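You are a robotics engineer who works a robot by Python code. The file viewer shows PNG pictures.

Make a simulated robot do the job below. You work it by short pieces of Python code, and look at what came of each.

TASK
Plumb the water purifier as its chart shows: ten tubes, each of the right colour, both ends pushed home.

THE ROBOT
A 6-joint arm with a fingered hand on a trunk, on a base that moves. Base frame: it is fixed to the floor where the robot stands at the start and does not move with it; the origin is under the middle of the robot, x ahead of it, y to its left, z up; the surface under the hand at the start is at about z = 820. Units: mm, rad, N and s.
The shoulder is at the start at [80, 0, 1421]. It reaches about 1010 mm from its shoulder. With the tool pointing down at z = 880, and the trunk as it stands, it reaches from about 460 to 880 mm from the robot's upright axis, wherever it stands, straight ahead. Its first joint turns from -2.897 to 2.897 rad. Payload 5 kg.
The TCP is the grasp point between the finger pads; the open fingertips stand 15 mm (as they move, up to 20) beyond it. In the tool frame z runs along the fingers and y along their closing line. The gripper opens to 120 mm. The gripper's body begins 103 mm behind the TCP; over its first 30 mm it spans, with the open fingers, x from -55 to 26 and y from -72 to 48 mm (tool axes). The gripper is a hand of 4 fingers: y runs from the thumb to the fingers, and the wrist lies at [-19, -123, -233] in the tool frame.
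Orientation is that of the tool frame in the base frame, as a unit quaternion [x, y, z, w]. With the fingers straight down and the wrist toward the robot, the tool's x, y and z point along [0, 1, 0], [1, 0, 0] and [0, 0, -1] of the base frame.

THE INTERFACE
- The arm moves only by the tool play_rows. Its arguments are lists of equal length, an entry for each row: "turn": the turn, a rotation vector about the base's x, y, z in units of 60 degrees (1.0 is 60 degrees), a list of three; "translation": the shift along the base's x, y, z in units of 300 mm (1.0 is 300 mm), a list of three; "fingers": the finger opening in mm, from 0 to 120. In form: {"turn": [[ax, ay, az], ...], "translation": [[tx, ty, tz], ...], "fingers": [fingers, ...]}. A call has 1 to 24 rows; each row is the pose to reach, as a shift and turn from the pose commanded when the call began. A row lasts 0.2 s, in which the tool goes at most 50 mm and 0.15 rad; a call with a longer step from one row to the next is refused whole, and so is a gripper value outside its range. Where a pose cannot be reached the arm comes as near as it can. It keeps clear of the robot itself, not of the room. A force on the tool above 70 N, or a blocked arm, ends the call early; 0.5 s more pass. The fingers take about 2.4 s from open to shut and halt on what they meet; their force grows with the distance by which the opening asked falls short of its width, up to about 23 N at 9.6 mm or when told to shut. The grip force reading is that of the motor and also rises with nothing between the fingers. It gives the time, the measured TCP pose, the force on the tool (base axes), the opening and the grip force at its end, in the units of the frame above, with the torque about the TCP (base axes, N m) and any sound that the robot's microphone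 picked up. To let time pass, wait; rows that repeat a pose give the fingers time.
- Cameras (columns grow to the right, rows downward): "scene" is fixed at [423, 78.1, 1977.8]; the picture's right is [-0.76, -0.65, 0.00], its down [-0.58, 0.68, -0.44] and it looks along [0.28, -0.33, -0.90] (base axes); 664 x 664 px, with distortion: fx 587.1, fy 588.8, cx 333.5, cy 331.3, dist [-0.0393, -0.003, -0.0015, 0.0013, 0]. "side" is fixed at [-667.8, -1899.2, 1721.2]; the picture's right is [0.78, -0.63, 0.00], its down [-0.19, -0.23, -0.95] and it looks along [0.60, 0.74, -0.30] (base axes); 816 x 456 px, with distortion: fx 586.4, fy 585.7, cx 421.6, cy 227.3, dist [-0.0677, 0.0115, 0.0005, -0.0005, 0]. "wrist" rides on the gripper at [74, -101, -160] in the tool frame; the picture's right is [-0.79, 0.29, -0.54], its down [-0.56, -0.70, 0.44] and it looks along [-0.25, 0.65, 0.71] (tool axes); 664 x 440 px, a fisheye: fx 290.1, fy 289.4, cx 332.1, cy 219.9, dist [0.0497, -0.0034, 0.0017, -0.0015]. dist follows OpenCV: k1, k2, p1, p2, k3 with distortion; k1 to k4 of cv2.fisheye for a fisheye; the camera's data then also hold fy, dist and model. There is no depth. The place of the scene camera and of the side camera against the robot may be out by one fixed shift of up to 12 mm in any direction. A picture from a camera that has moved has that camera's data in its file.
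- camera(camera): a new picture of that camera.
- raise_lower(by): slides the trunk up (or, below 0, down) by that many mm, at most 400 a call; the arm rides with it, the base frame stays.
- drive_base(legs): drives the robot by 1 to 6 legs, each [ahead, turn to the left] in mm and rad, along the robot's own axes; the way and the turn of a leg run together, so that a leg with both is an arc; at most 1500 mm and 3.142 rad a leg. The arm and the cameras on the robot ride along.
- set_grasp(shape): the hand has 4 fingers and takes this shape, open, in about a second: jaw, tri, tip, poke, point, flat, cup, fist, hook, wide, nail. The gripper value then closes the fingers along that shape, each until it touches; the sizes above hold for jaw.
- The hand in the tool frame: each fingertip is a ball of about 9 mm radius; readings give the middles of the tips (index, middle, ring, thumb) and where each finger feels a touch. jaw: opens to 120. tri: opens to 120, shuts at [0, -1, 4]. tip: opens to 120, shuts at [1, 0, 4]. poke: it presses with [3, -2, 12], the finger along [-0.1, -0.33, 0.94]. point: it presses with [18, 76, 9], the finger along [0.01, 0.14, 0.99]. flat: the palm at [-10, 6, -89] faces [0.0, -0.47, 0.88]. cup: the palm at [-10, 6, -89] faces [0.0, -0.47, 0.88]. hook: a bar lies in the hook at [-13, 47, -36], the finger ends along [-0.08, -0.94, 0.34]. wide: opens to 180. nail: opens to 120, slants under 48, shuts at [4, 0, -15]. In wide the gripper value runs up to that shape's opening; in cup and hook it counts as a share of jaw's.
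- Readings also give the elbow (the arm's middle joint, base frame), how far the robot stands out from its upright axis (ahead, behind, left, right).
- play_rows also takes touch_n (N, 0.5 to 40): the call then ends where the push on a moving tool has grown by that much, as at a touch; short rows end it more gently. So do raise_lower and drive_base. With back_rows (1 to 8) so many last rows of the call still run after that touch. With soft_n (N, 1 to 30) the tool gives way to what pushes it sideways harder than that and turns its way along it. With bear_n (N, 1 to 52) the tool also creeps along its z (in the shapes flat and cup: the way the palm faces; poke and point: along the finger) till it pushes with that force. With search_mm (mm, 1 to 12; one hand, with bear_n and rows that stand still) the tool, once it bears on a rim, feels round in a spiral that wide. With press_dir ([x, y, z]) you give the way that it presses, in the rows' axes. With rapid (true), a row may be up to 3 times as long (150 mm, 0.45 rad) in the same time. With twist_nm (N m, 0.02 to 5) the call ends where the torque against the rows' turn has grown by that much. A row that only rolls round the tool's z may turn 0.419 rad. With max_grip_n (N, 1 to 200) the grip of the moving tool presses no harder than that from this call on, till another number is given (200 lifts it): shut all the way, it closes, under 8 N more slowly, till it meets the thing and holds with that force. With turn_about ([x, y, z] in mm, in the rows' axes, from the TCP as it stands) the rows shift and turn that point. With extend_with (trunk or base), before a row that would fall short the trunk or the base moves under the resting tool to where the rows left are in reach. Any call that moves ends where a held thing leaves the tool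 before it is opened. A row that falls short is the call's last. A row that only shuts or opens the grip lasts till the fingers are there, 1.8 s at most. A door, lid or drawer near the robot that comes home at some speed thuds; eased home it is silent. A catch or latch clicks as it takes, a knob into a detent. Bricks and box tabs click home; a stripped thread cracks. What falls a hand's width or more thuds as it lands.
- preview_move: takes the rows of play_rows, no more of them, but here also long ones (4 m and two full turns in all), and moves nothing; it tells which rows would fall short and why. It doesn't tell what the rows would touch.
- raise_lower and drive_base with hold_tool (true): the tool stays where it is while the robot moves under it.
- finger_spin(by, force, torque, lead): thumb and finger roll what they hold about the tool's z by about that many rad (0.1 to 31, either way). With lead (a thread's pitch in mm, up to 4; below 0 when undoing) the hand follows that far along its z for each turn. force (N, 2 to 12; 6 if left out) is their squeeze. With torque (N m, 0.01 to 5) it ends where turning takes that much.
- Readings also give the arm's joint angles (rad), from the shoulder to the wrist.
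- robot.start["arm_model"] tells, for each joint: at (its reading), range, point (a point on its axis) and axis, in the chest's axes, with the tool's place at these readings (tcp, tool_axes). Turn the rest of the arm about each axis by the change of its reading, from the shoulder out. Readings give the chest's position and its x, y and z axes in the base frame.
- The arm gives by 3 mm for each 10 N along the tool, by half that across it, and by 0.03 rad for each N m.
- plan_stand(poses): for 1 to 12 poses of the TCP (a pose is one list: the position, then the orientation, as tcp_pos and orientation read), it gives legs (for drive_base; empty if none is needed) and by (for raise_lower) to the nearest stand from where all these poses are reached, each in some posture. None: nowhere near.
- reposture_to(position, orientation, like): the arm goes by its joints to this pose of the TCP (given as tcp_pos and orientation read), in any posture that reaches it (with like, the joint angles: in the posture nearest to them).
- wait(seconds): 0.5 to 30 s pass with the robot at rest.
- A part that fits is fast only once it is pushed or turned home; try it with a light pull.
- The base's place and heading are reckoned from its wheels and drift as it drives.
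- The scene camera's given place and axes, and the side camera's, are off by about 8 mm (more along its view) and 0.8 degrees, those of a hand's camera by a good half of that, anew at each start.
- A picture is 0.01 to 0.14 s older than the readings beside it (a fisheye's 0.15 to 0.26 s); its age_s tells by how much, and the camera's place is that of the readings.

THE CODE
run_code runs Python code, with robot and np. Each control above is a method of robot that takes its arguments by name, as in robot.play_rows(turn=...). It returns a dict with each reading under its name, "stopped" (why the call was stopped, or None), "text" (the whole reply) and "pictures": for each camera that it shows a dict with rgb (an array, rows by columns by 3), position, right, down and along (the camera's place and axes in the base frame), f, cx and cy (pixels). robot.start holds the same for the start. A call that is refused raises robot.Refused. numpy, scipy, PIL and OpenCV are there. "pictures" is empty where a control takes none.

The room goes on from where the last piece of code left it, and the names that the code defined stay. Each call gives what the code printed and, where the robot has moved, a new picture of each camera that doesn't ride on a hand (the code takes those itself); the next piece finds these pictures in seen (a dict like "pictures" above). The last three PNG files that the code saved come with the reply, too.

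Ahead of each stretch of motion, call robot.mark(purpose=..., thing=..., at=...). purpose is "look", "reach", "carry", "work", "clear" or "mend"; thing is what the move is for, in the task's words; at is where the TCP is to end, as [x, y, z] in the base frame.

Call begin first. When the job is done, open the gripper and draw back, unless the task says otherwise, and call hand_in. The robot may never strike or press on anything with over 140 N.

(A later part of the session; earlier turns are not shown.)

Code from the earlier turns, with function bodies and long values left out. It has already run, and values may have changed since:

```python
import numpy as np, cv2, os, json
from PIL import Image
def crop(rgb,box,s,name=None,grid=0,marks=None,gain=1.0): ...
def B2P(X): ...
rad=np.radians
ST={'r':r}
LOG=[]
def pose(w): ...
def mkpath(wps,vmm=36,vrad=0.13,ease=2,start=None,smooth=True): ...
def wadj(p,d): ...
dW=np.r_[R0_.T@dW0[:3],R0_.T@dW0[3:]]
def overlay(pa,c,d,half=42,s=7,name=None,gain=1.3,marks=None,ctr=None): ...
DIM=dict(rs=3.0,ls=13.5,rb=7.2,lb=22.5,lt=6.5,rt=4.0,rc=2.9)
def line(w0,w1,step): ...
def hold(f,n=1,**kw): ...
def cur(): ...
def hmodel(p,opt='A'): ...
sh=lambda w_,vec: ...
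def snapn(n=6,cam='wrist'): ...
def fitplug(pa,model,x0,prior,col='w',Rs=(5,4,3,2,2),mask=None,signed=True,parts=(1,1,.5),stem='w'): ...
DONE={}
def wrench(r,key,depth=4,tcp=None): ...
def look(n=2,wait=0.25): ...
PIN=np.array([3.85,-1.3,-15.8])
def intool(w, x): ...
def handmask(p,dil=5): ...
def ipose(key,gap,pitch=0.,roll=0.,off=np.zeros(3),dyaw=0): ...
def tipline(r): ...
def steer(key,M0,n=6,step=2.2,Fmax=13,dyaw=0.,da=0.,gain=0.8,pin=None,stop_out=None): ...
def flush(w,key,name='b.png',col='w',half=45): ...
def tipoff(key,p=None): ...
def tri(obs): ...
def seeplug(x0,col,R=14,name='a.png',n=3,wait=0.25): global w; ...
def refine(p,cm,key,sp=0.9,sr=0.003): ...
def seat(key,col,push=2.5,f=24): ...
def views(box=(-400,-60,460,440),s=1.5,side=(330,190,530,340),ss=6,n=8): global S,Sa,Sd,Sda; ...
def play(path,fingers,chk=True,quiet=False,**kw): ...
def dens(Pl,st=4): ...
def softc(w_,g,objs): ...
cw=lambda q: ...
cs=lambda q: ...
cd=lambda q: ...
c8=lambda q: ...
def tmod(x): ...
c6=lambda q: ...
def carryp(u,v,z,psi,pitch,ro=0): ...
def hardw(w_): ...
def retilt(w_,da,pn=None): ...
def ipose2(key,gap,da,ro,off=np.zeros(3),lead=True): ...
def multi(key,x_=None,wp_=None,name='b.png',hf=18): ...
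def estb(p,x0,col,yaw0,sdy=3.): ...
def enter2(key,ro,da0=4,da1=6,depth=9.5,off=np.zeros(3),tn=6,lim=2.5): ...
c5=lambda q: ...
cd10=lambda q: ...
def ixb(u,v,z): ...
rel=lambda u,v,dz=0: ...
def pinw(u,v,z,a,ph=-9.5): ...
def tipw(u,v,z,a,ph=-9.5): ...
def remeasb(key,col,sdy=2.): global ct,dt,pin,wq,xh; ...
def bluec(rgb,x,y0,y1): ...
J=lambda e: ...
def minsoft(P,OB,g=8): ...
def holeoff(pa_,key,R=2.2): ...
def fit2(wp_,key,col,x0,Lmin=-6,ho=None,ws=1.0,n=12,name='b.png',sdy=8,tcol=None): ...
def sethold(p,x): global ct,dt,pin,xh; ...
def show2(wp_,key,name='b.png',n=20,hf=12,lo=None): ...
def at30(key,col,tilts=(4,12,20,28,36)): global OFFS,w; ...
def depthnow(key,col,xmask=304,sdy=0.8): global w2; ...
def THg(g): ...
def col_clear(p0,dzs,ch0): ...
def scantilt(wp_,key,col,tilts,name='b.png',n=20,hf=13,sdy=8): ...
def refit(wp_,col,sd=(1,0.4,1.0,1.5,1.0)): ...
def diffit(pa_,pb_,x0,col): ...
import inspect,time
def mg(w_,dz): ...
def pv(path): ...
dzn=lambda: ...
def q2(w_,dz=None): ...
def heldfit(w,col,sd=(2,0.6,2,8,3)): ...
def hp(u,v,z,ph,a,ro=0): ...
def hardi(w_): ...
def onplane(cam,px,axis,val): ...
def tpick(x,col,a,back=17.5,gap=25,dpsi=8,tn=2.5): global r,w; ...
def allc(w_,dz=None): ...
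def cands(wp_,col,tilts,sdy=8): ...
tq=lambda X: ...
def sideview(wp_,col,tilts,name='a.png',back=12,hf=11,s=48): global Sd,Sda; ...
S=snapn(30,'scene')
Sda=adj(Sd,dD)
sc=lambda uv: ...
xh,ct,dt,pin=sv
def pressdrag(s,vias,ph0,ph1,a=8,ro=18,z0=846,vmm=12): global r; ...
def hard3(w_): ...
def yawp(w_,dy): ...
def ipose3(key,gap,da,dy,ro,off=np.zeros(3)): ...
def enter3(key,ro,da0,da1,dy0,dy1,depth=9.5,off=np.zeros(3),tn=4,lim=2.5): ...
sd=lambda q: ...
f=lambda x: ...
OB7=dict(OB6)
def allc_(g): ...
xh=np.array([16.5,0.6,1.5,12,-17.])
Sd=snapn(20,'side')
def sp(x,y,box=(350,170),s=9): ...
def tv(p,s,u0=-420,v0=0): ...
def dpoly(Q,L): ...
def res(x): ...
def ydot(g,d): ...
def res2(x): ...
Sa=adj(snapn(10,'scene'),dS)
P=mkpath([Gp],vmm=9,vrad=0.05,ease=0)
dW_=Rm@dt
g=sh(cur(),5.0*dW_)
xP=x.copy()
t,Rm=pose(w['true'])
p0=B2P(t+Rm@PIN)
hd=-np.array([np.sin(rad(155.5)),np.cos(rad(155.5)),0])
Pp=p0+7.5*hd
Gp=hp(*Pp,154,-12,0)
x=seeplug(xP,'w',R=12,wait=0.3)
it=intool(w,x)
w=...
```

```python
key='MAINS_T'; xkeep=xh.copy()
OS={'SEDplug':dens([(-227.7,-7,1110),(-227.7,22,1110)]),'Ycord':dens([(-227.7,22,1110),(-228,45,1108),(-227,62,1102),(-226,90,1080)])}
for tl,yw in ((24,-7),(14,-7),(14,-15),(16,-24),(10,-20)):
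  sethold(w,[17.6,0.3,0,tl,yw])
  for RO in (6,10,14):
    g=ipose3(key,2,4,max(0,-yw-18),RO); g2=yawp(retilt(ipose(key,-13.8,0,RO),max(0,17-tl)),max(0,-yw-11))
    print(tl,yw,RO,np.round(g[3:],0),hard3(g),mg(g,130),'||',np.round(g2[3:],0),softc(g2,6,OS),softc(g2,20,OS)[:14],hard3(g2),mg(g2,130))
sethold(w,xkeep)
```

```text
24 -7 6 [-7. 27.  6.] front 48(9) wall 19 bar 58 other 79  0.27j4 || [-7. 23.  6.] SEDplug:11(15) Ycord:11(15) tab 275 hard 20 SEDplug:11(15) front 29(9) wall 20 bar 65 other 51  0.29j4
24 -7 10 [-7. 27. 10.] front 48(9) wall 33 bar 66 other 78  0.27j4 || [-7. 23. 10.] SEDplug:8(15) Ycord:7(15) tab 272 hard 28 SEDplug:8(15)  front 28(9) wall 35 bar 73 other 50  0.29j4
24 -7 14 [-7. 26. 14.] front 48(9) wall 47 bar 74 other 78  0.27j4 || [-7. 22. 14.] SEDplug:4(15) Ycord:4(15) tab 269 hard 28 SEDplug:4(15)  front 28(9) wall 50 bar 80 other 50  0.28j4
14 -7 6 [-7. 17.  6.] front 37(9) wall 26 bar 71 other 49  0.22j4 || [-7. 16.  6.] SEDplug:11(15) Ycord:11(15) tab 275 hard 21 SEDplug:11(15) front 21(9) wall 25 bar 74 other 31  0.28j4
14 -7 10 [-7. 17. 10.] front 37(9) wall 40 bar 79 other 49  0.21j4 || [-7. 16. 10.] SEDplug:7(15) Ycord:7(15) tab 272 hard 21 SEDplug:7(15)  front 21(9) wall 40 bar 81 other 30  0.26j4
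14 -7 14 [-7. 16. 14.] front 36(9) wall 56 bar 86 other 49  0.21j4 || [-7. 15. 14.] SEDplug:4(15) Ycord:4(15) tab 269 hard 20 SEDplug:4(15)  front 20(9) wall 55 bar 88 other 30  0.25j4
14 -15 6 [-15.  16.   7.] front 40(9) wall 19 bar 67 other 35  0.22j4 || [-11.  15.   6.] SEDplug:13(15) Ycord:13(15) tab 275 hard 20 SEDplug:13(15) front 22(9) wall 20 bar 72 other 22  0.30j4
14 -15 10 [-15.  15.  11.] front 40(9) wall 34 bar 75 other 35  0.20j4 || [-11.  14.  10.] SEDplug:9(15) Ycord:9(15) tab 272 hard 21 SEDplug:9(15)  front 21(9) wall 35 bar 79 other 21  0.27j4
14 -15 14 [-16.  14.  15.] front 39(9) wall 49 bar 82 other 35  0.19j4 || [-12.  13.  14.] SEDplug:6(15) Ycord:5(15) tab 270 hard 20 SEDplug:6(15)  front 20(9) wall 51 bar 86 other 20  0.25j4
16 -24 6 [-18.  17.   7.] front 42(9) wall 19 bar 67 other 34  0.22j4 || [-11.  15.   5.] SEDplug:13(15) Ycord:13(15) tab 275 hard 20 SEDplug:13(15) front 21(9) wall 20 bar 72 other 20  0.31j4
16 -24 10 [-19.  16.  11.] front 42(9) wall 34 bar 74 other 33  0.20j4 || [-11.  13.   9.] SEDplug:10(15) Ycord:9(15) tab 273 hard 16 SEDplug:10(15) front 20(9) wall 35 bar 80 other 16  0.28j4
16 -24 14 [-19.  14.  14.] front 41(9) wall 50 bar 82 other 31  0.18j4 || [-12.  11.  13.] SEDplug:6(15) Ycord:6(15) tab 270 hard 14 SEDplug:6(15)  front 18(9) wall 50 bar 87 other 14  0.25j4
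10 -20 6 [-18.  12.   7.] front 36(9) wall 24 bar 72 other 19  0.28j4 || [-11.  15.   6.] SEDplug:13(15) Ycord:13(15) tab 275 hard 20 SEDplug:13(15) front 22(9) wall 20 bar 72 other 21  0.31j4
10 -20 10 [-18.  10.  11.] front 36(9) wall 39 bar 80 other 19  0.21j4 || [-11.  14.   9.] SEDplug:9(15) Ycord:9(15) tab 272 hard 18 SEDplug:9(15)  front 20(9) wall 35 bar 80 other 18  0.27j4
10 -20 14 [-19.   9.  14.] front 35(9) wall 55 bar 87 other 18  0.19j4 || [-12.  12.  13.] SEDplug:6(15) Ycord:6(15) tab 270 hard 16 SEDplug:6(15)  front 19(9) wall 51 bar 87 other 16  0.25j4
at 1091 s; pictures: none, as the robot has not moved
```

```python
Image.fromarray(np.hstack([crop(S['rgb'],(0,440,80,520),7,gain=1.4),crop(Sd['rgb'],(375,155,415,195),14,gain=1.6)])).save('a.png')
RO=10
sethold(w,[17.6,0.3,0,16,-13]); E=ipose(key,32,10,RO); sethold(w,xkeep); print(E.round(0))
c0=cur()
P=mkpath([[-246,278,866,150,-6,0],[-270,278,955,112,6,2],[-282,205,1040,62,18,6],[-288,115,1085,12,24,11],E],vmm=32,vrad=0.135,ease=1)
s=pv(P); print(s[:30],len(P),round(min(q2(p) for p in P),2))
O5={'R2':OB7['R2'],'X':OB7['X'],'R1':OB7['R1'],'Y1':dens([(-228,0,1110),(-228,45,1110),(-227,77,1096),(-221,116,1062),(-198,149,1020)])}
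for p in P: print(p.round(0),softc(p,8,O5),allc(p),mg(p,130))
```

```text
[-306.   51. 1088.  -11.   24.   12.]
every row is in reach
fingerti 24 -0.09
[-242.  263.  838.  152.  -10.    0.] R2:30(20) X:79(6) R1:112(6) Y1:99(8) tab 23 hard 87 (87, 19, 0)  1.03j4
[-247.  272.  867.  146.   -6.    0.] R2:54(20) X:81(6) R1:118(6) Y1:92(8) tab 51 hard 116 (99, 22, 0)  0.94j2
[-253.  277.  889.  139.   -3.    1.] R2:71(16) X:87(6) R1:125(6) Y1:83(11) tab 74 hard 139 (99, 22, 0)  0.85j2
[-257.  278.  908.  132.   -0.    1.] R2:81(16) X:89(8) R1:127(8) Y1:76(11) tab 93 hard 158 (99, 22, 0)  0.79j2
[-262.  277.  924.  125.    2.    1.] R2:91(16) X:91(11) R1:125(11) Y1:71(11) tab 109 hard 146 (99, 22, 0)  0.74j2
[-265.  274.  940.  118.    4.    2.] R2:100(16) X:89(11) R1:122(11) Y1:67(11) tab 125 hard 128 (99, 22, 0)  0.70j2
[-269.  269.  955.  110.    6.    2.] R2:109(16) X:88(11) R1:119(11) Y1:64(11) tab 139 hard 114 (99, 22, 0)  0.67j2
[-271.  262.  969.  103.    8.    3.] R2:118(16) X:88(11) R1:117(11) Y1:63(11) tab 153 hard 103 (99, 22, 0)  0.64j2
[-274.  254.  982.   96.   10.    3.] R2:126(16) X:89(11) R1:116(11) Y1:59(20) tab 166 hard 95 (95, 10, 5)  0.62j2
[-276.  244.  995.   89.   12.    4.] R2:134(16) X:87(20) R1:114(20) Y1:53(20) tab 178 hard 92 (92, 10, 5)  0.61j2
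[-277.  233. 1007.   81.   13.    4.] R2:142(16) X:86(20) R1:111(20) Y1:49(20) tab 190 hard 91 (91, 10, 5)  0.61j2
[-279.  222. 1018.   74.   15.    5.] R2:150(16) X:87(20) R1:108(20) Y1:42(15) tab 200 hard 92 (92, 10, 5)  0.59j4
[-280.  211. 1029.   67.   16.    6.] R2:157(16) X:90(20) R1:107(20) Y1:33(15) tab 210 hard 95 (95, 10, 5)  0.55j4
[-282.  199. 1038.   59.   18.    6.] R2:164(16) X:93(20) R1:107(20) Y1:27(15) tab 220 hard 100 (99, 22, 0)  0.50j4
[-283.  186. 1047.   52.   19.    7.] R2:169(16) X:97(20) R1:101(15) Y1:22(15) tab 228 hard 105 (99, 22, 0)  0.45j4
[-284.  174. 1055.   45.   20.    8.] R2:175(16) X:101(20) R1:96(15) Y1:21(15) tab 235 hard 110 (99, 22, 0)  0.41j4
[-285.  161. 1062.   37.   21.    8.] R2:179(16) X:106(20) R1:91(15) Y1:21(15) tab 242 hard 116 (94, 23, 5)  0.36j4
[-286.  147. 1068.   30.   22.    9.] R2:183(16) X:111(20) R1:87(15) Y1:20(16) tab 247 hard 110 (89, 23, 5)  0.31j4
[-288.  132. 1074.   22.   22.   10.] R2:185(16) X:115(15) R1:85(15) Y1:18(16) tab 252 hard 103 (83, 23, 5)  0.27j4
[-291.  116. 1079.   15.   23.   10.] R2:186(16) X:118(15) R1:83(15) Y1:16(16) tab 257 hard 95 (77, 23, 5)  0.23j4
[-294.   99. 1083.    7.   23.   11.] R2:185(16) X:123(15) R1:83(15) Y1:15(16) tab 260 hard 78 (71, 23, 5)  0.20j4
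[-298.   81. 1085.   -0.   24.   11.] R2:184(16) X:129(15) R1:85(15) Y1:12(15) tab 263 hard 60 (60, 12, 4)  0.17j4
[-303.   61. 1087.   -8.   24.   12.] R2:182(16) X:138(15) R1:87(15) Y1:11(15) tab 264 hard 43 (43, 12, 4)  0.16j4
[-306.   51. 1088.  -11.   24.   12.] R2:181(16) X:143(15) R1:90(15) Y1:12(15) tab 265 hard 34 (34, 12, 4)  0.17j4
at 1091 s; pictures: scene, side, a.png
```

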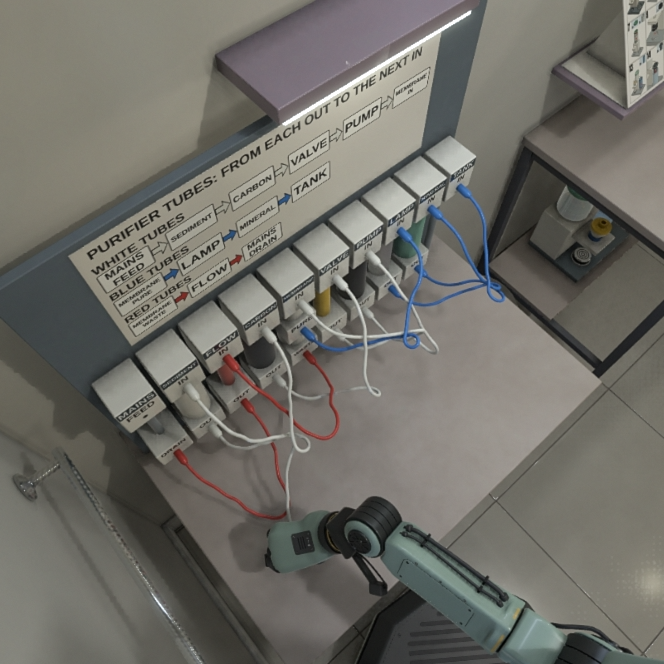

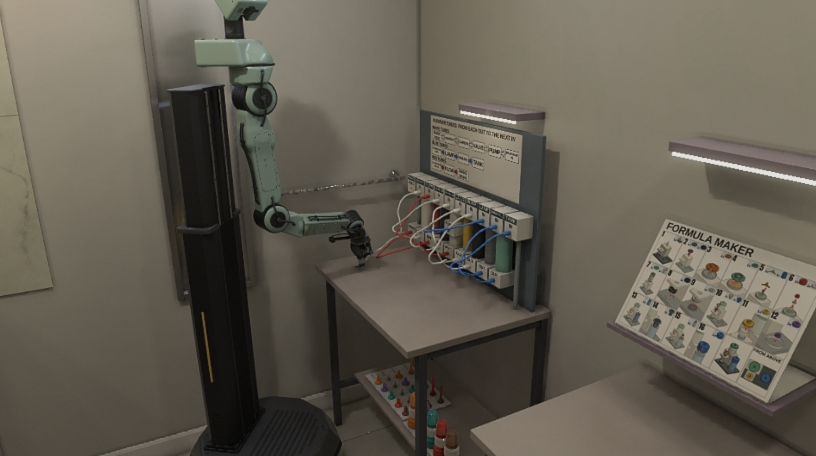

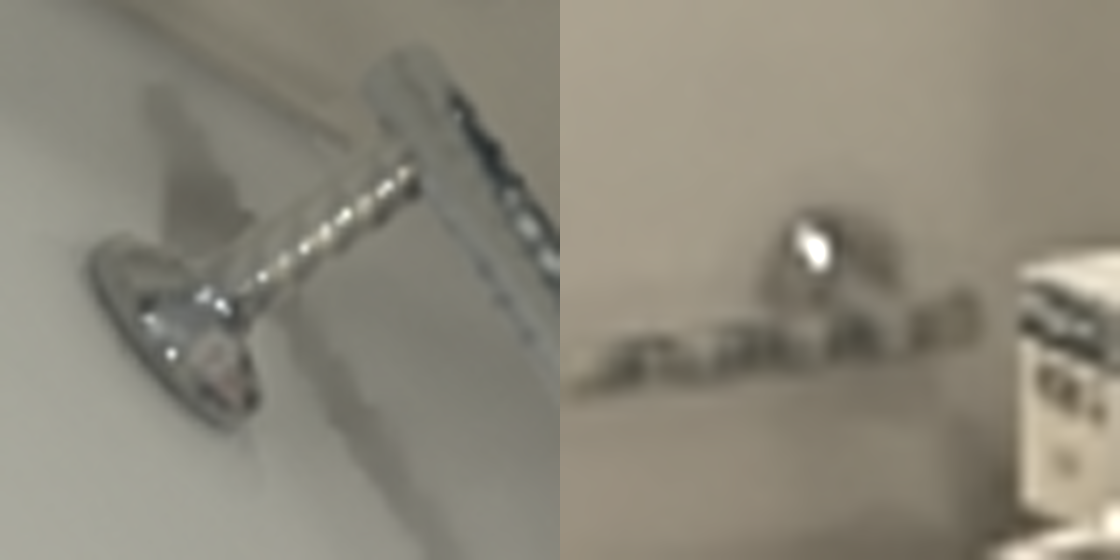

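```python
X_=tri([(Sa,(23.1,487.8)),(Sda,(393.4,174.1))]); print('wall mount',X_.round(0))
P=mkpath([[-250,282,866,146,-6,0],[-285,282,948,104,5,2],[-294,210,1038,58,18,6],[-292,118,1086,12,24,11],E],vmm=32,vrad=0.135,ease=1)
s=pv(P); print(s[:30],len(P),round(min(q2(p) for p in P),2),min(allc(p)[0] for p in P),minsoft(P,O5))
assert s.startswith('every') and len(P)<=24 and X_[0]<-488 and min(q2(p) for p in P)>-0.26
robot.mark(purpose="carry", thing="last white tube's second plug to MAINS FEED", at=[float(v) for v in pose(E)[0]])
r=play(P,0,chk=False); print(tipline(r))
w=look(3)
views(box=(-420,0,0,340),s=2.4,side=(335,130,445,270),ss=7,n=12)
Image.fromarray(crop(w['rgb'],(200,150,440,350),4,gain=1.5)).save('a.png')
```

```text
wall mount [-499.  -23. 1128.]
every row is in reach
fingerti 24 -0.11 34 11
t1095.9 at [-306.6   51.1 1090.6  -11.8   23.5   12. ] F [ 0.   0.  -0.2] gap 8.9 grip 22.8 tips [5.2, 12.5, -15.9] [2.4, -16.0, -16.7] touch [[3.9, 5.7, -14.8], None, None, [2.6, -8.7, -15.6]] {'stops so far': '1, the hardest at 90 N'}
5.6110522725440655
true [-306.3   52.5 1089.5  -11.7   23.4   11.7] cmd [-306.2   51.2 1088.1  -11.5   23.7   11.9] holes 1
at 1097 s; pictures: scene, side, b.png, c.png, a.png
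```

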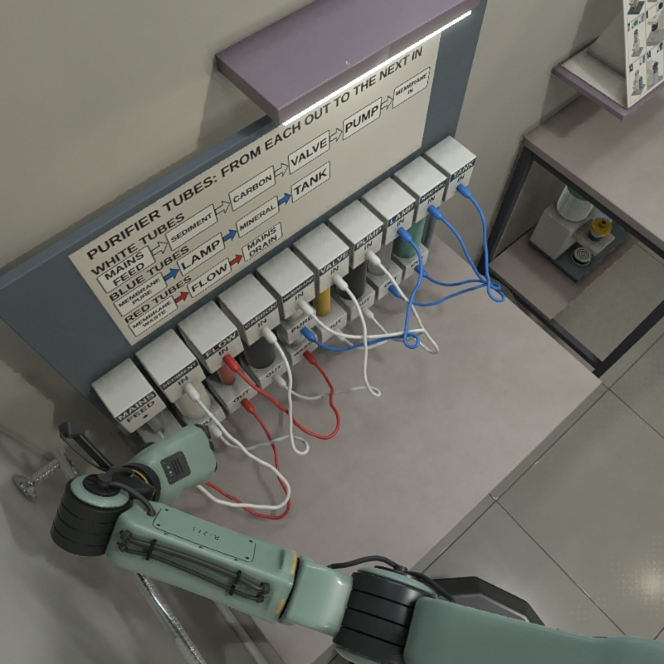

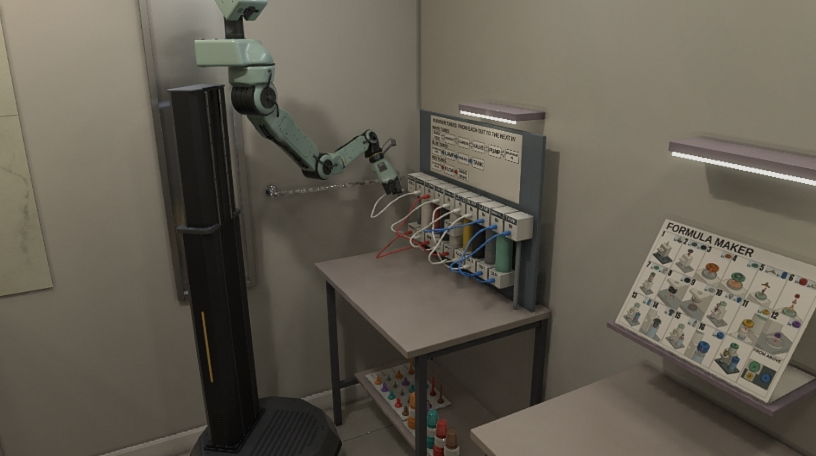

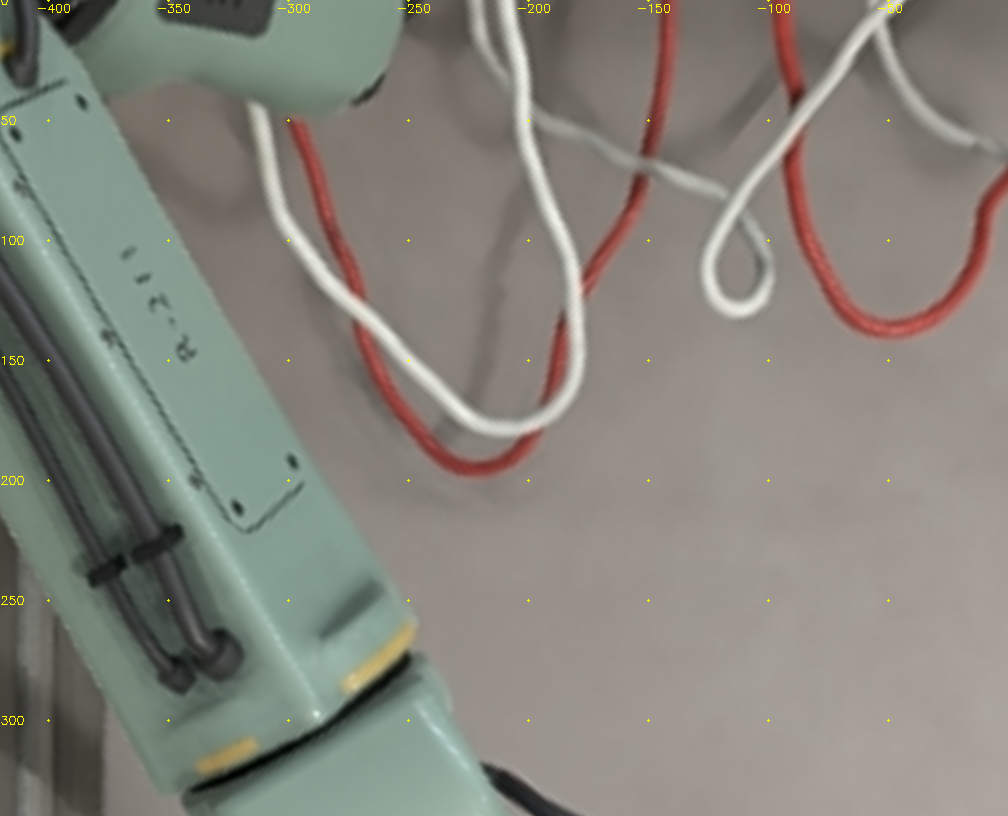

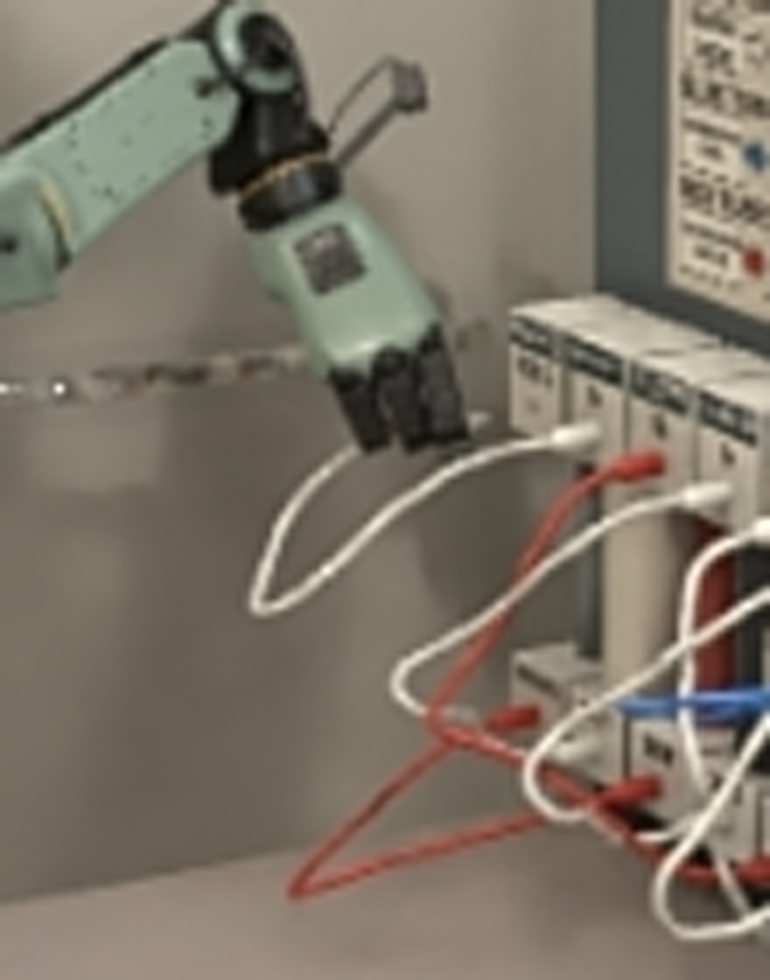

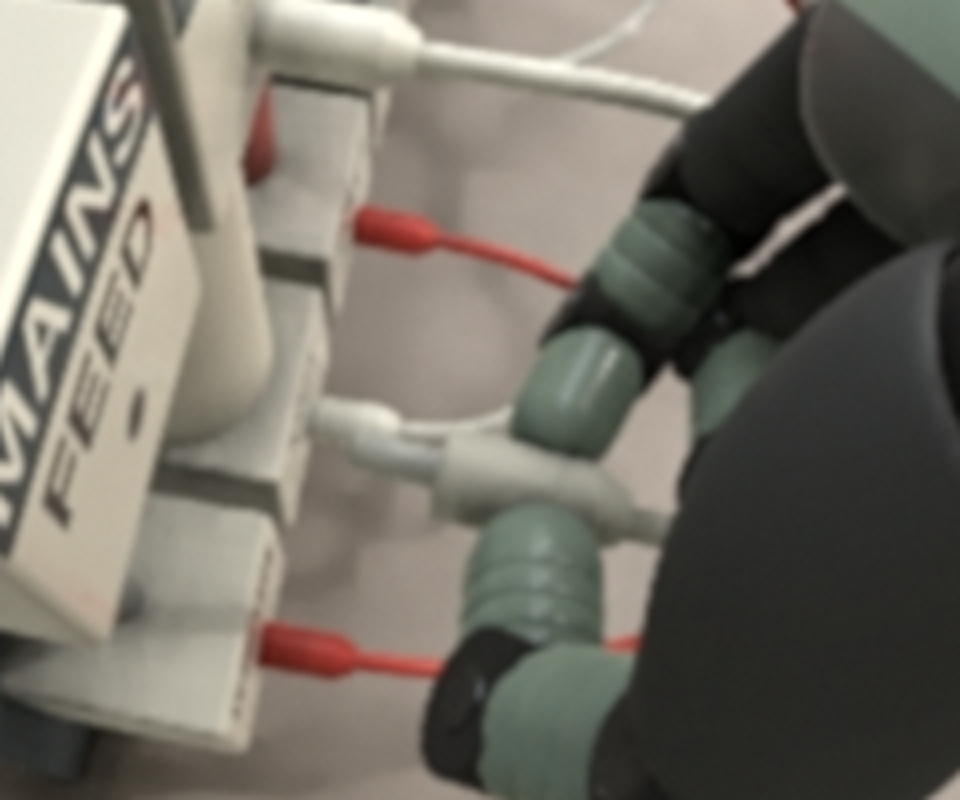

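```python
at30(key,'g',tilts=(4,10,16,22,28))
xh=np.array([17.6,0.3,-1,16,-8.]); sethold(w,xh)
o=scantilt(w,key,'g',tilts=(4,10,16,22,28),name='c.png',sdy=8)
C=sideview(w,'g',(4,10,16,22,28),back=32,hf=13,s=40)
```

```text
true [-306.8   52.4 1089.2  -11.5   23.4   11.8] cmd [-306.2   51.2 1088.1  -11.5   23.7   11.9] holes 1
held [17.   0.1  0.3 21.2 -8. ] yaws [np.float64(-8.0), np.float64(-8.0), np.float64(-8.0)] 0.57 32.0 tl 5.6 gap 8.9 grip 22.8
(array([ 1.2, 33.3, -2.6]), np.float64(4.0), np.float64(3.7)) ['MAINS_T']
hole off [ 0.22 -0.21]
[ 17.6   0.2  -0.6   4.  -18.1] 0.94 33.0 [-2.5 35.1  7.9]
[ 17.1   0.1  -0.3  10.  -14.7] 0.77 34.0 [-1.1 34.4  4.3]
[ 16.9   0.1  -0.1  16.  -11.4] 0.69 35.0 [ 0.1 33.8  0.8]
[17.   0.1 -0.1 22.  -8.1] 0.64 35.0 [ 1.2 33.3 -2.6]
[17.2  0.1 -0.1 28.  -4.8] 0.67 34.0 [ 2.3 33.3 -6.2]
[ 17.6   0.2  -0.6   4.  -18.1] 0.94 33.0 [-2.5 35.1  7.9]
[ 17.1   0.1  -0.3  10.  -14.7] 0.77 34.0 [-1.1 34.4  4.3]
[ 16.9   0.1  -0.1  16.  -11.4] 0.69 35.0 [ 0.1 33.8  0.8]
[17.   0.1 -0.1 22.  -8.1] 0.64 35.0 [ 1.2 33.3 -2.6]
[17.2  0.1 -0.1 28.  -4.8] 0.67 34.0 [ 2.3 33.3 -6.2]
at 1097 s; pictures: b.png, c.png, a.png
```

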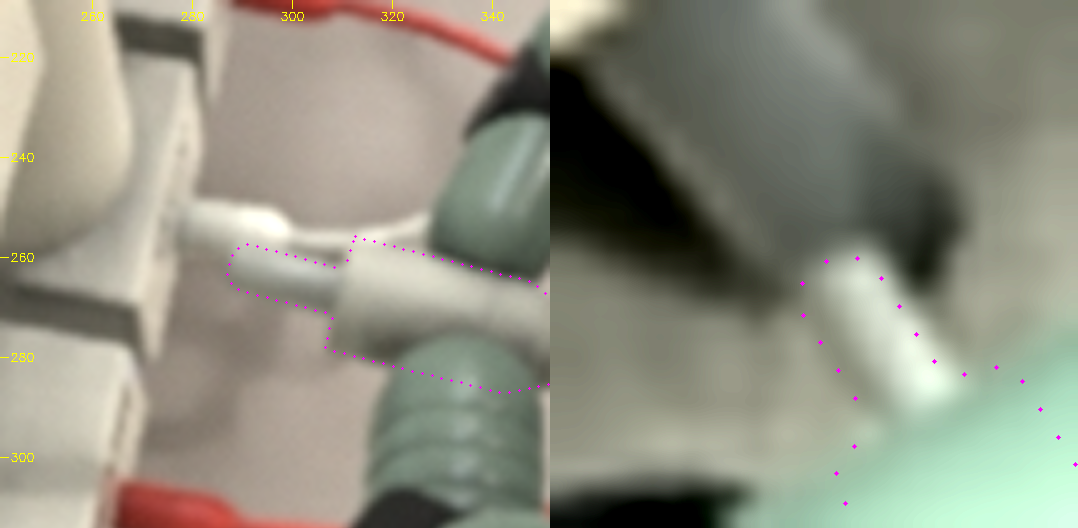

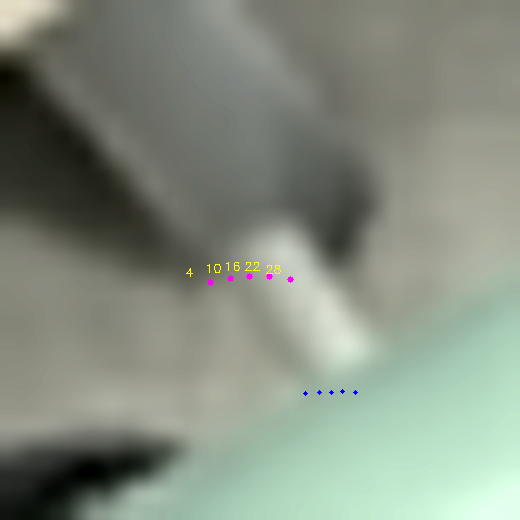

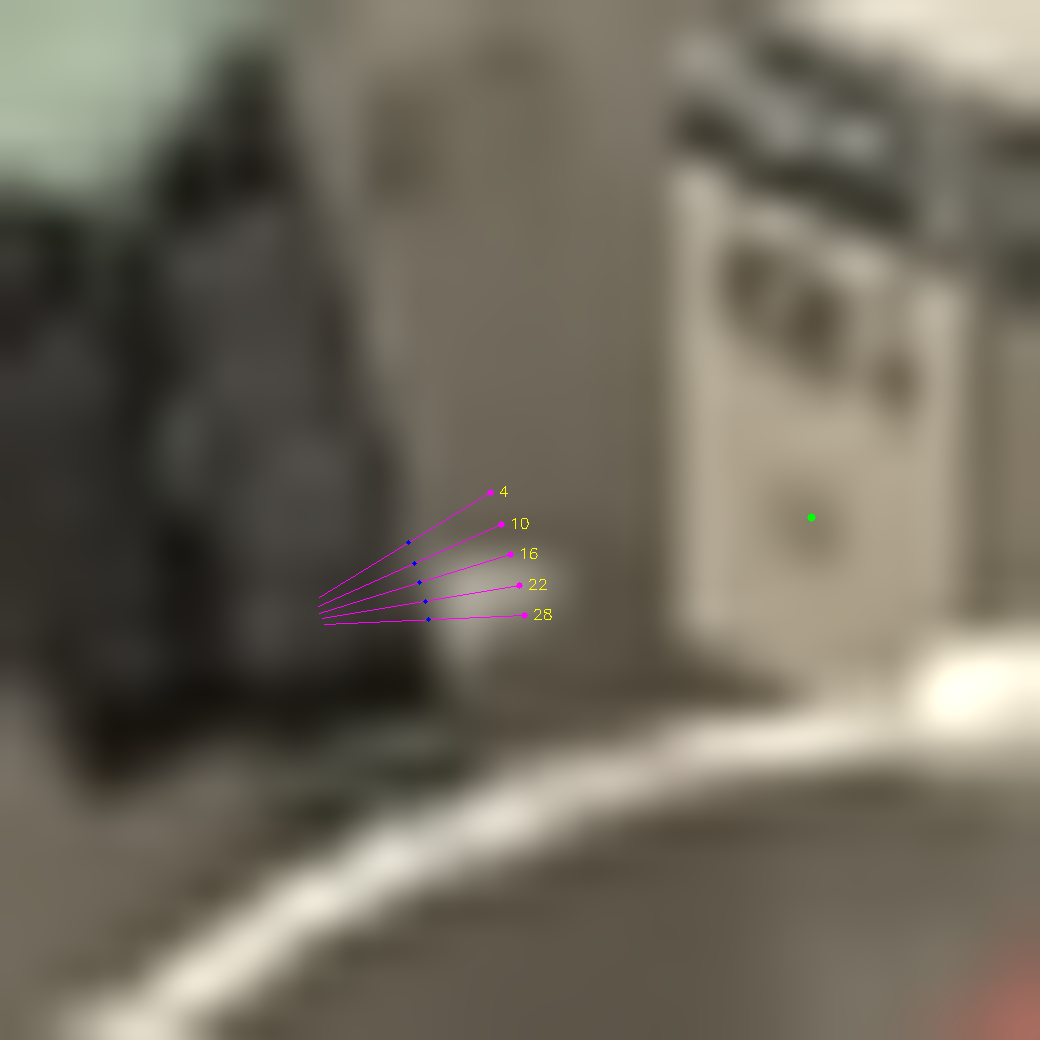

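```python
sethold(w,[17.0,0.1,-0.1,22,-8.0]); RO=9.5
g=ipose3(key,9,2,0,RO); g2=retilt(ipose(key,-13.8,0,RO),0); print(g.round(0),hard3(g),'|',g2.round(0),hard3(g2),softc(g2,8,OS))
P=mkpath([g],vmm=8,vrad=0.06,ease=1); s=pv(P); print(s[:25],len(P)); assert s.startswith('every')
r=play(P,0,chk=False); r=hold(0,1)
M0=np.mean([wrench(l,key)[1] for l in LOG[-2:]],0); print(M0,tipline(r))
time.sleep(0.25)
wq=snapn(3); ST['cmd']=refine(wq,cur(),key)
refit(wq,'g',sd=(0.7,0.3,0.7,0.8,1.5)); show2(wq,key)
C=sideview(wq,'g',(16,22,28))
```

```text
[-306.   29. 1092.   -8.   23.   10.] front 51(9) wall 32 bar 71 other 71 | [-306.    6. 1093.   -8.   21.    9.] front 26(9) wall 33 bar 74 other 42 SEDplug:8(15) Ycord:8(15) tab 272 hard 26
every row is in reach
fin 5
t1098.0 at [-304.2   27.6 1091.6   -8.4   23.    10.2] F [0.  0.1 0.4] gap 8.9 grip 22.8 tips [5.2, 12.5, -15.9] [2.4, -16.0, -16.7] touch [[4.5, 6.5, -14.9], None, None, [2.1, -8.3, -14.6]] {'stops so far': '1, the hardest at 90 N'}
t1098.2 at [-304.2   27.9 1091.6   -8.4   23.    10.2] F [-0.6 -0.9  0.2] mean [-0.1 -0.3  0.1] gap 8.9 grip 23.1 tips [5.2, 12.5, -15.9] [2.4, -16.0, -16.7] touch [[4.2, 6.3, -14.6], None, None, [2.9, -7.3, -15.2]] {'stops so far': '1, the hardest at 90 N'}
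[-3.  -2.5  3.5] 5.6110522725440655
refined [-302.8   28.9 1090.3   -8.3   22.7    9.7] chain [-305.8   28.5 1091.9   -8.3   22.6    9.7] holes ['MAINS_T']
held [17.   0.1 -0.  22.  -7.8] 0.61 28.0 gap 8.9 grip 23.1
(array([ 3.1,  9.3, -2. ]), np.float64(0.6), np.float64(2.1))
hole off [-0.65  0.42]
[ 16.7   0.    0.1  16.  -10.6] 0.6 29.0 [2.  9.9 1.1]
[17.   0.1  0.1 22.  -7.3] 0.62 29.0 [ 3.3  9.3 -2.2]
[17.   0.1  0.  28.  -3.9] 0.64 29.0 [ 4.5  9.5 -5.6]
at 1098 s; pictures: scene, side, b.png, a.png
```

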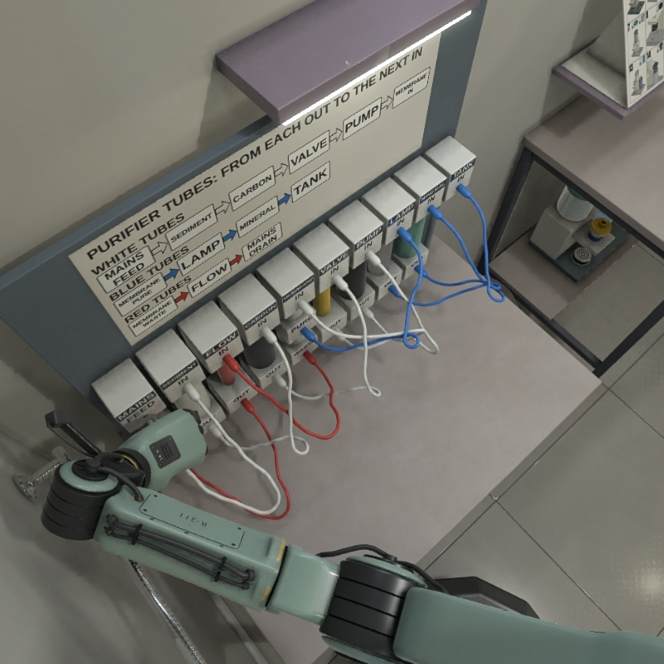

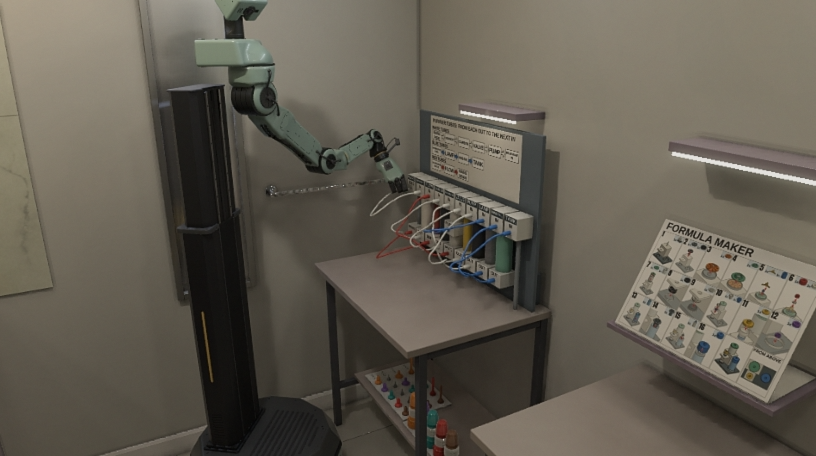

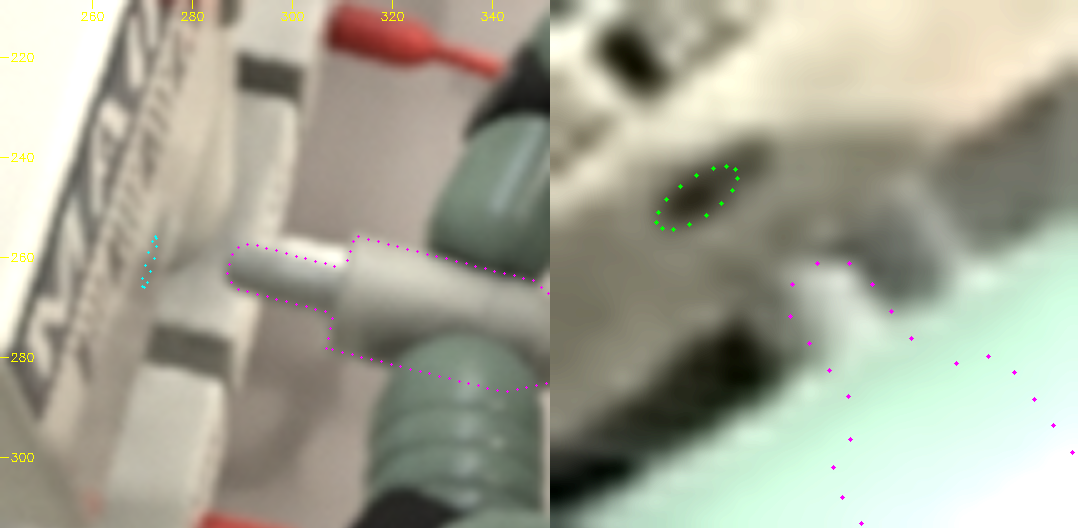

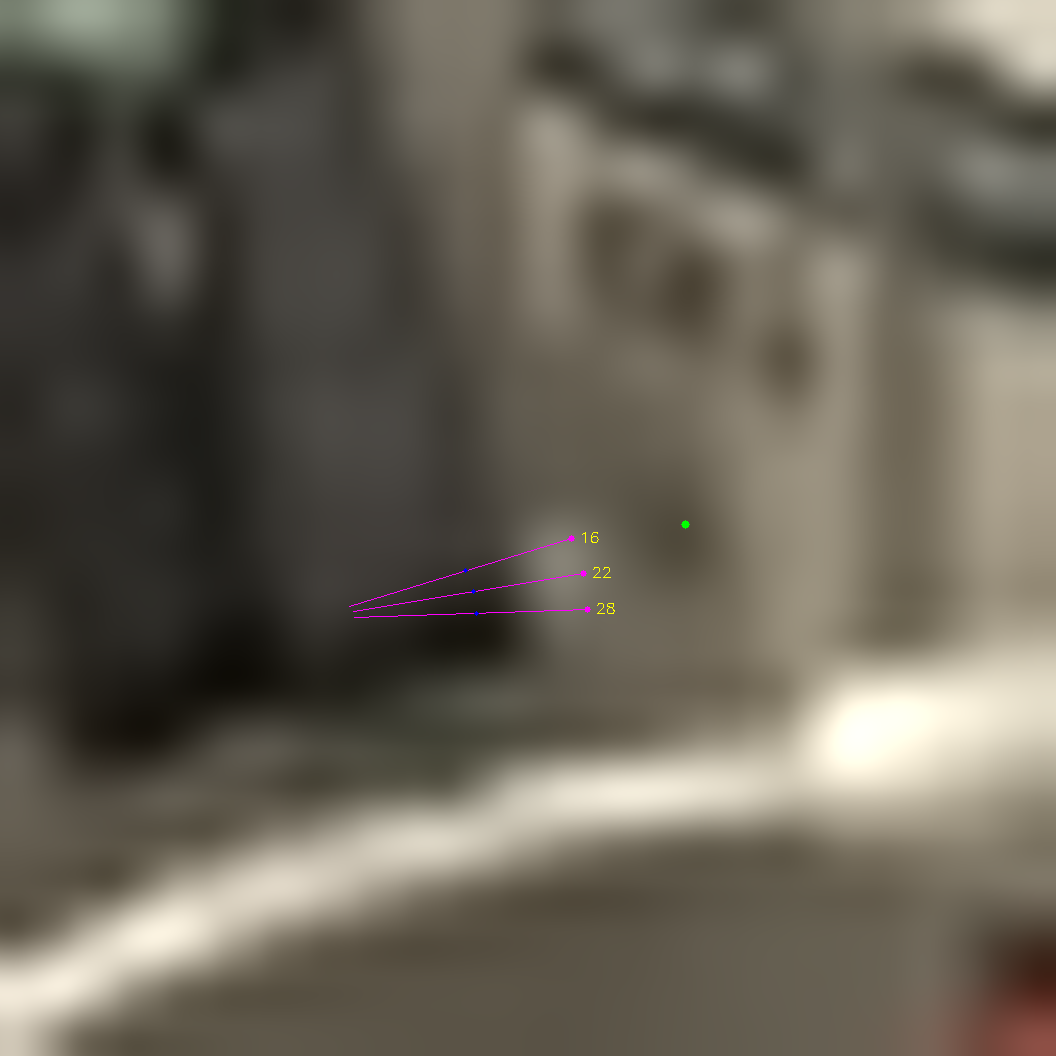

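```python
ST['cmd']=0.7*ST['cmd']+0.3*np.array([-305.8,28.5,1091.9,-8.3,22.6,9.7]); print(tipoff(key))
d=enter3(key,RO,2,1,0,0,tn=3.5); print(tipline(ST['r']))
time.sleep(0.3)
x=depthnow(key,'g',303,sdy=3)
```

```text
(array([ 2.2,  9.2, -1.5]), np.float64(0.6), np.float64(2.0))
t1101.0 at [-307.    13.9 1094.6   -8.1   22.2    9.9] F [ 1.   1.  -0.4] gap 8.7 grip 23.1 tips [5.2, 12.5, -15.9] [2.4, -16.0, -16.7] touch [[4.1, 6.3, -15.0], None, None, [2.8, -8.3, -16.0]] STOP stopped in row 12: the force on the tool changed by as much as was asked; the commanded pose now lies on the r {'stops so far': '1, the hardest at 90 N'}
F [-1.  -1.  -0.4] M [-11.  -12.5  26.5] out 25.0 depth 5.8 minclear 31.2
5.6110522725440655
true [-306.3   16.1 1092.9   -8.1   22.5    9.7] cmd [-307.    13.9 1094.6   -8.1   22.2    9.9] holes 0
held [16.7  0.   0.3 18.8 -7.9] 0.73 19.0 tip [-0.4 -3.1  1.8] 0.7 4.9
at 1101 s; pictures: scene, side, b.png
```

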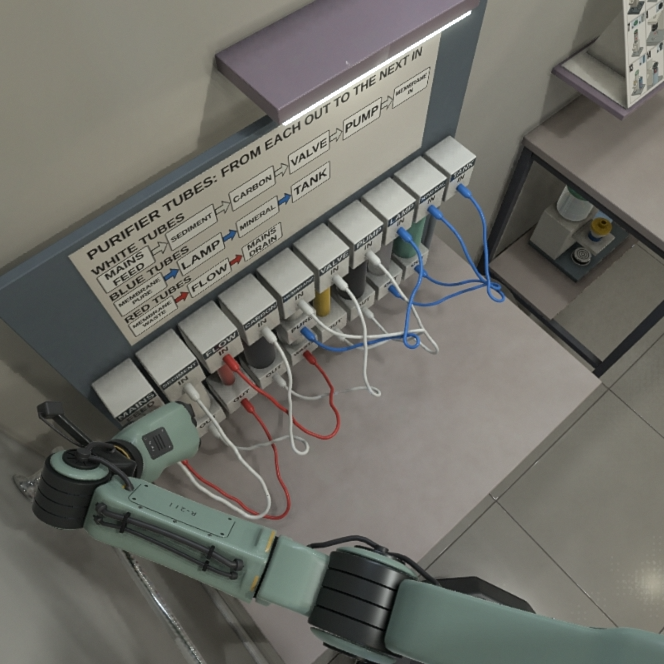

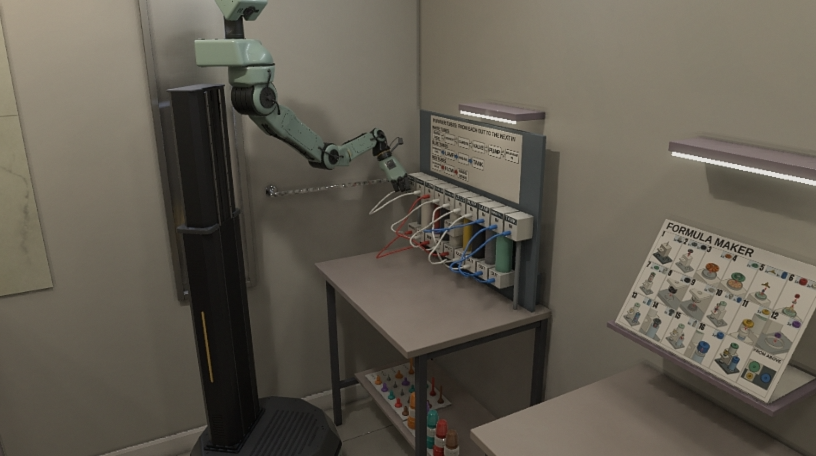

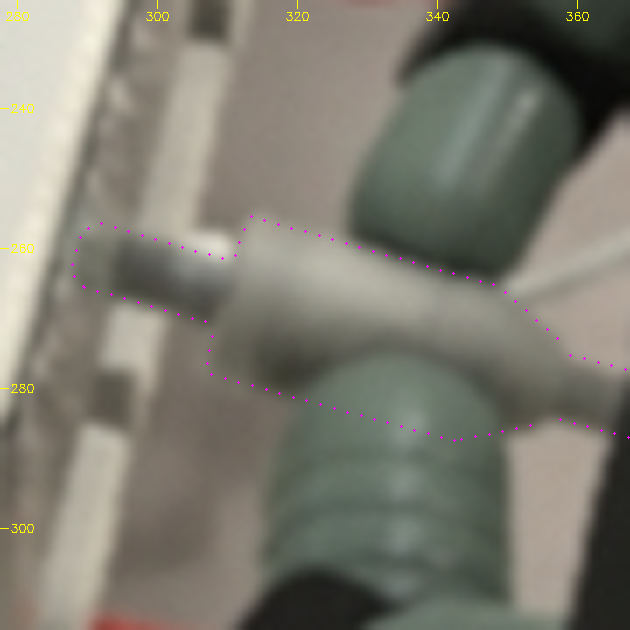

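```python
r=steer(key,M0,n=10,step=2.3,Fmax=16,pin=pin,stop_out=11.5)
```

```text
t1101.4 du 0.3 dz -0.2 s 2.3 -> F [-3.7 -1.6 -1.2] M [ 29.  -46.5  -9.5] out 23.9 gap 8.7 grip 23.5 tl 6 
t1102.1 du -0.1 dz -0.6 s 2.3 -> F [-2.9 -0.8  0. ] M [ 0.  48.5 -5.5] out 20.8 gap 8.7 grip 22.7 tl 6 
t1102.8 du -0.1 dz 0.6 s 2.3 -> F [-7.4 -0.4 -0.9] M [-5.  30.5 -4.5] out 20.1 gap 8.7 grip 23.2 tl 6 
t1103.3 du -0.1 dz 0.4 s 2.3 -> F [-8.7 -0.4 -1. ] M [ 16.  -28.5 -41.5] out 19.7 gap 9.1 grip 23.0 tl 6 
t1103.7 du -0.5 dz -0.4 s 2.3 -> F [-12.7  -1.8  -0.3] M [-24.   43.5 -21.5] out 18.9 gap 9.2 grip 22.9 tl 7 
t1104.3 du -0.3 dz 0.6 s 1.7 -> F [-9.5 -1.4 -0.2] M [48.  24.5  3.5] out 14.8 gap 9.0 grip 22.9 tl 7 snap
at 1104 s; pictures: scene, side
```

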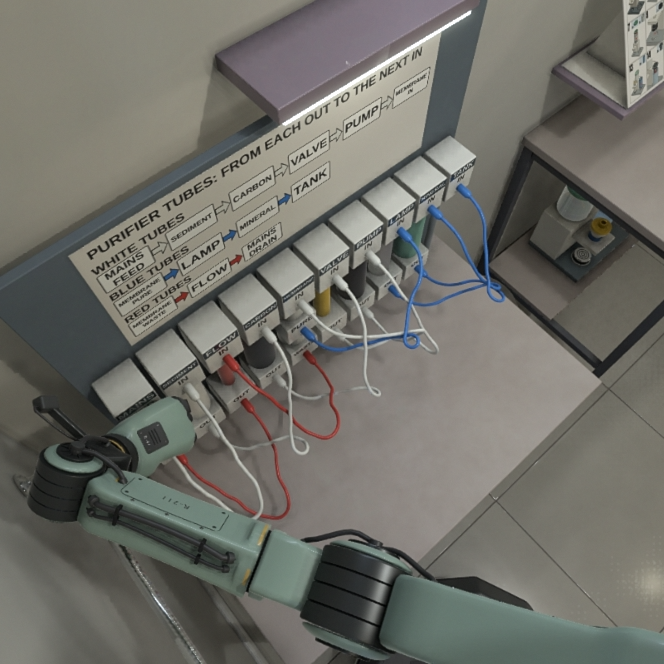

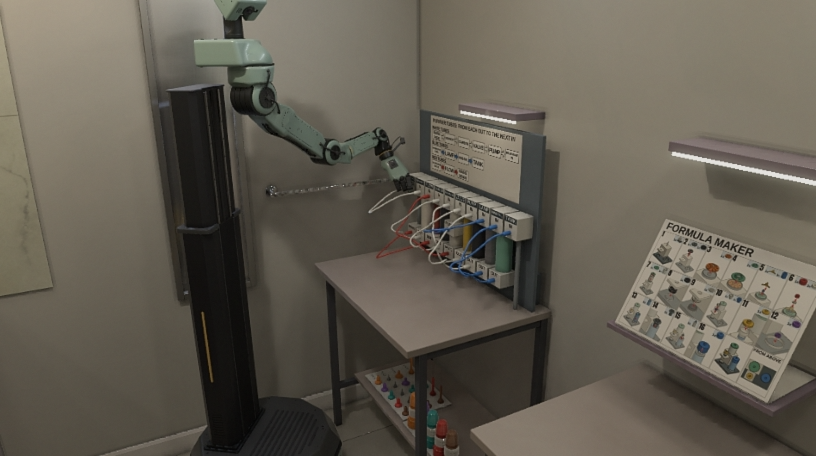

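```python
r=seat(key,'w',push=2.3,f=22)
w=look(); flush(w,key,'a.png',col='g')
print(DONE,len(DONE))
```

```text
t1104.7 at [-306.4    2.6 1094.8   -8.2   22.2    9.9] F [ 1.3 13.  -0.8] gap 9.0 grip 22.9 tips [5.2, 12.5, -15.9] [1.9, -14.7, -18.0] touch [[3.7, 6.3, -14.4], None, None, [2.7, -8.2, -15.3]] {'stops so far': '1, the hardest at 90 N'}
t1105.6 at [-305.9    6.1 1095.3   -8.1   21.6    9.9] F [  0.8 -11.    0.9] gap 8.4 grip 22.9 tips [4.9, 11.6, -14.7] [4.0, -15.0, -16.8] touch [[5.6, 5.9, -15.6], None, None, [4.8, -7.5, -14.7]] {'stops so far': '1, the hardest at 90 N'}
t1106.2 at [-306.7    4.5 1094.8   -8.2   21.6    9.9] F [1.8 1.2 1.4] gap 10.4 grip 0.0 tips [5.3, 13.3, -15.0] [4.9, -17.4, -16.5] touch [[5.2, 6.2, -14.9], None, None, [4.1, -7.6, -15.3]] {'stops so far': '1, the hardest at 90 N'}
t1106.9 at [-306.2    2.4 1094.2   -8.2   21.6    9.8] F [ 1.   0.4 -0.8] mean [0.7 0.4 0.5] gap 23.3 grip 0.0 tips [3.4, 21.2, -15.0] [2.7, -20.9, -17.9] {'stops so far': '1, the hardest at 90 N'}
MAINS_T pushed -13.0 pulled 11.0 out at pull 16.2
true [-308.7    3.9 1093.7   -8.1   21.9    9.6] cmd [-307.3    5.  1095.    -8.1   22.2    9.9] holes 0
MAINS_T shoulder stands out by -0.9 [-0.3 -0.9 -0.1 -1.1  0.4] 0.61 34.0
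{'PUMP_B': 'w', 'VALVE_B': 'w', 'PUMP_T': 'w', 'LAMP_B': 'b', 'MIN_B': 'b', 'MIN_T': 'b', 'TANK_T': 'b', 'MEM_T': 'w', 'MEM_M': 'b', 'LAMP_T': 'b', 'MEM_B': 'r', 'FLOW_T': 'r', 'CARB_B': 'w', 'VALVE_T': 'w', 'FLOW_B': 'r', 'MAINS_B': 'r', 'SED_B': 'w', 'CARB_T': 'w', 'SED_T': 'w', 'MAINS_T': 'w'} 20
at 1107 s; pictures: scene, side, a.png
```

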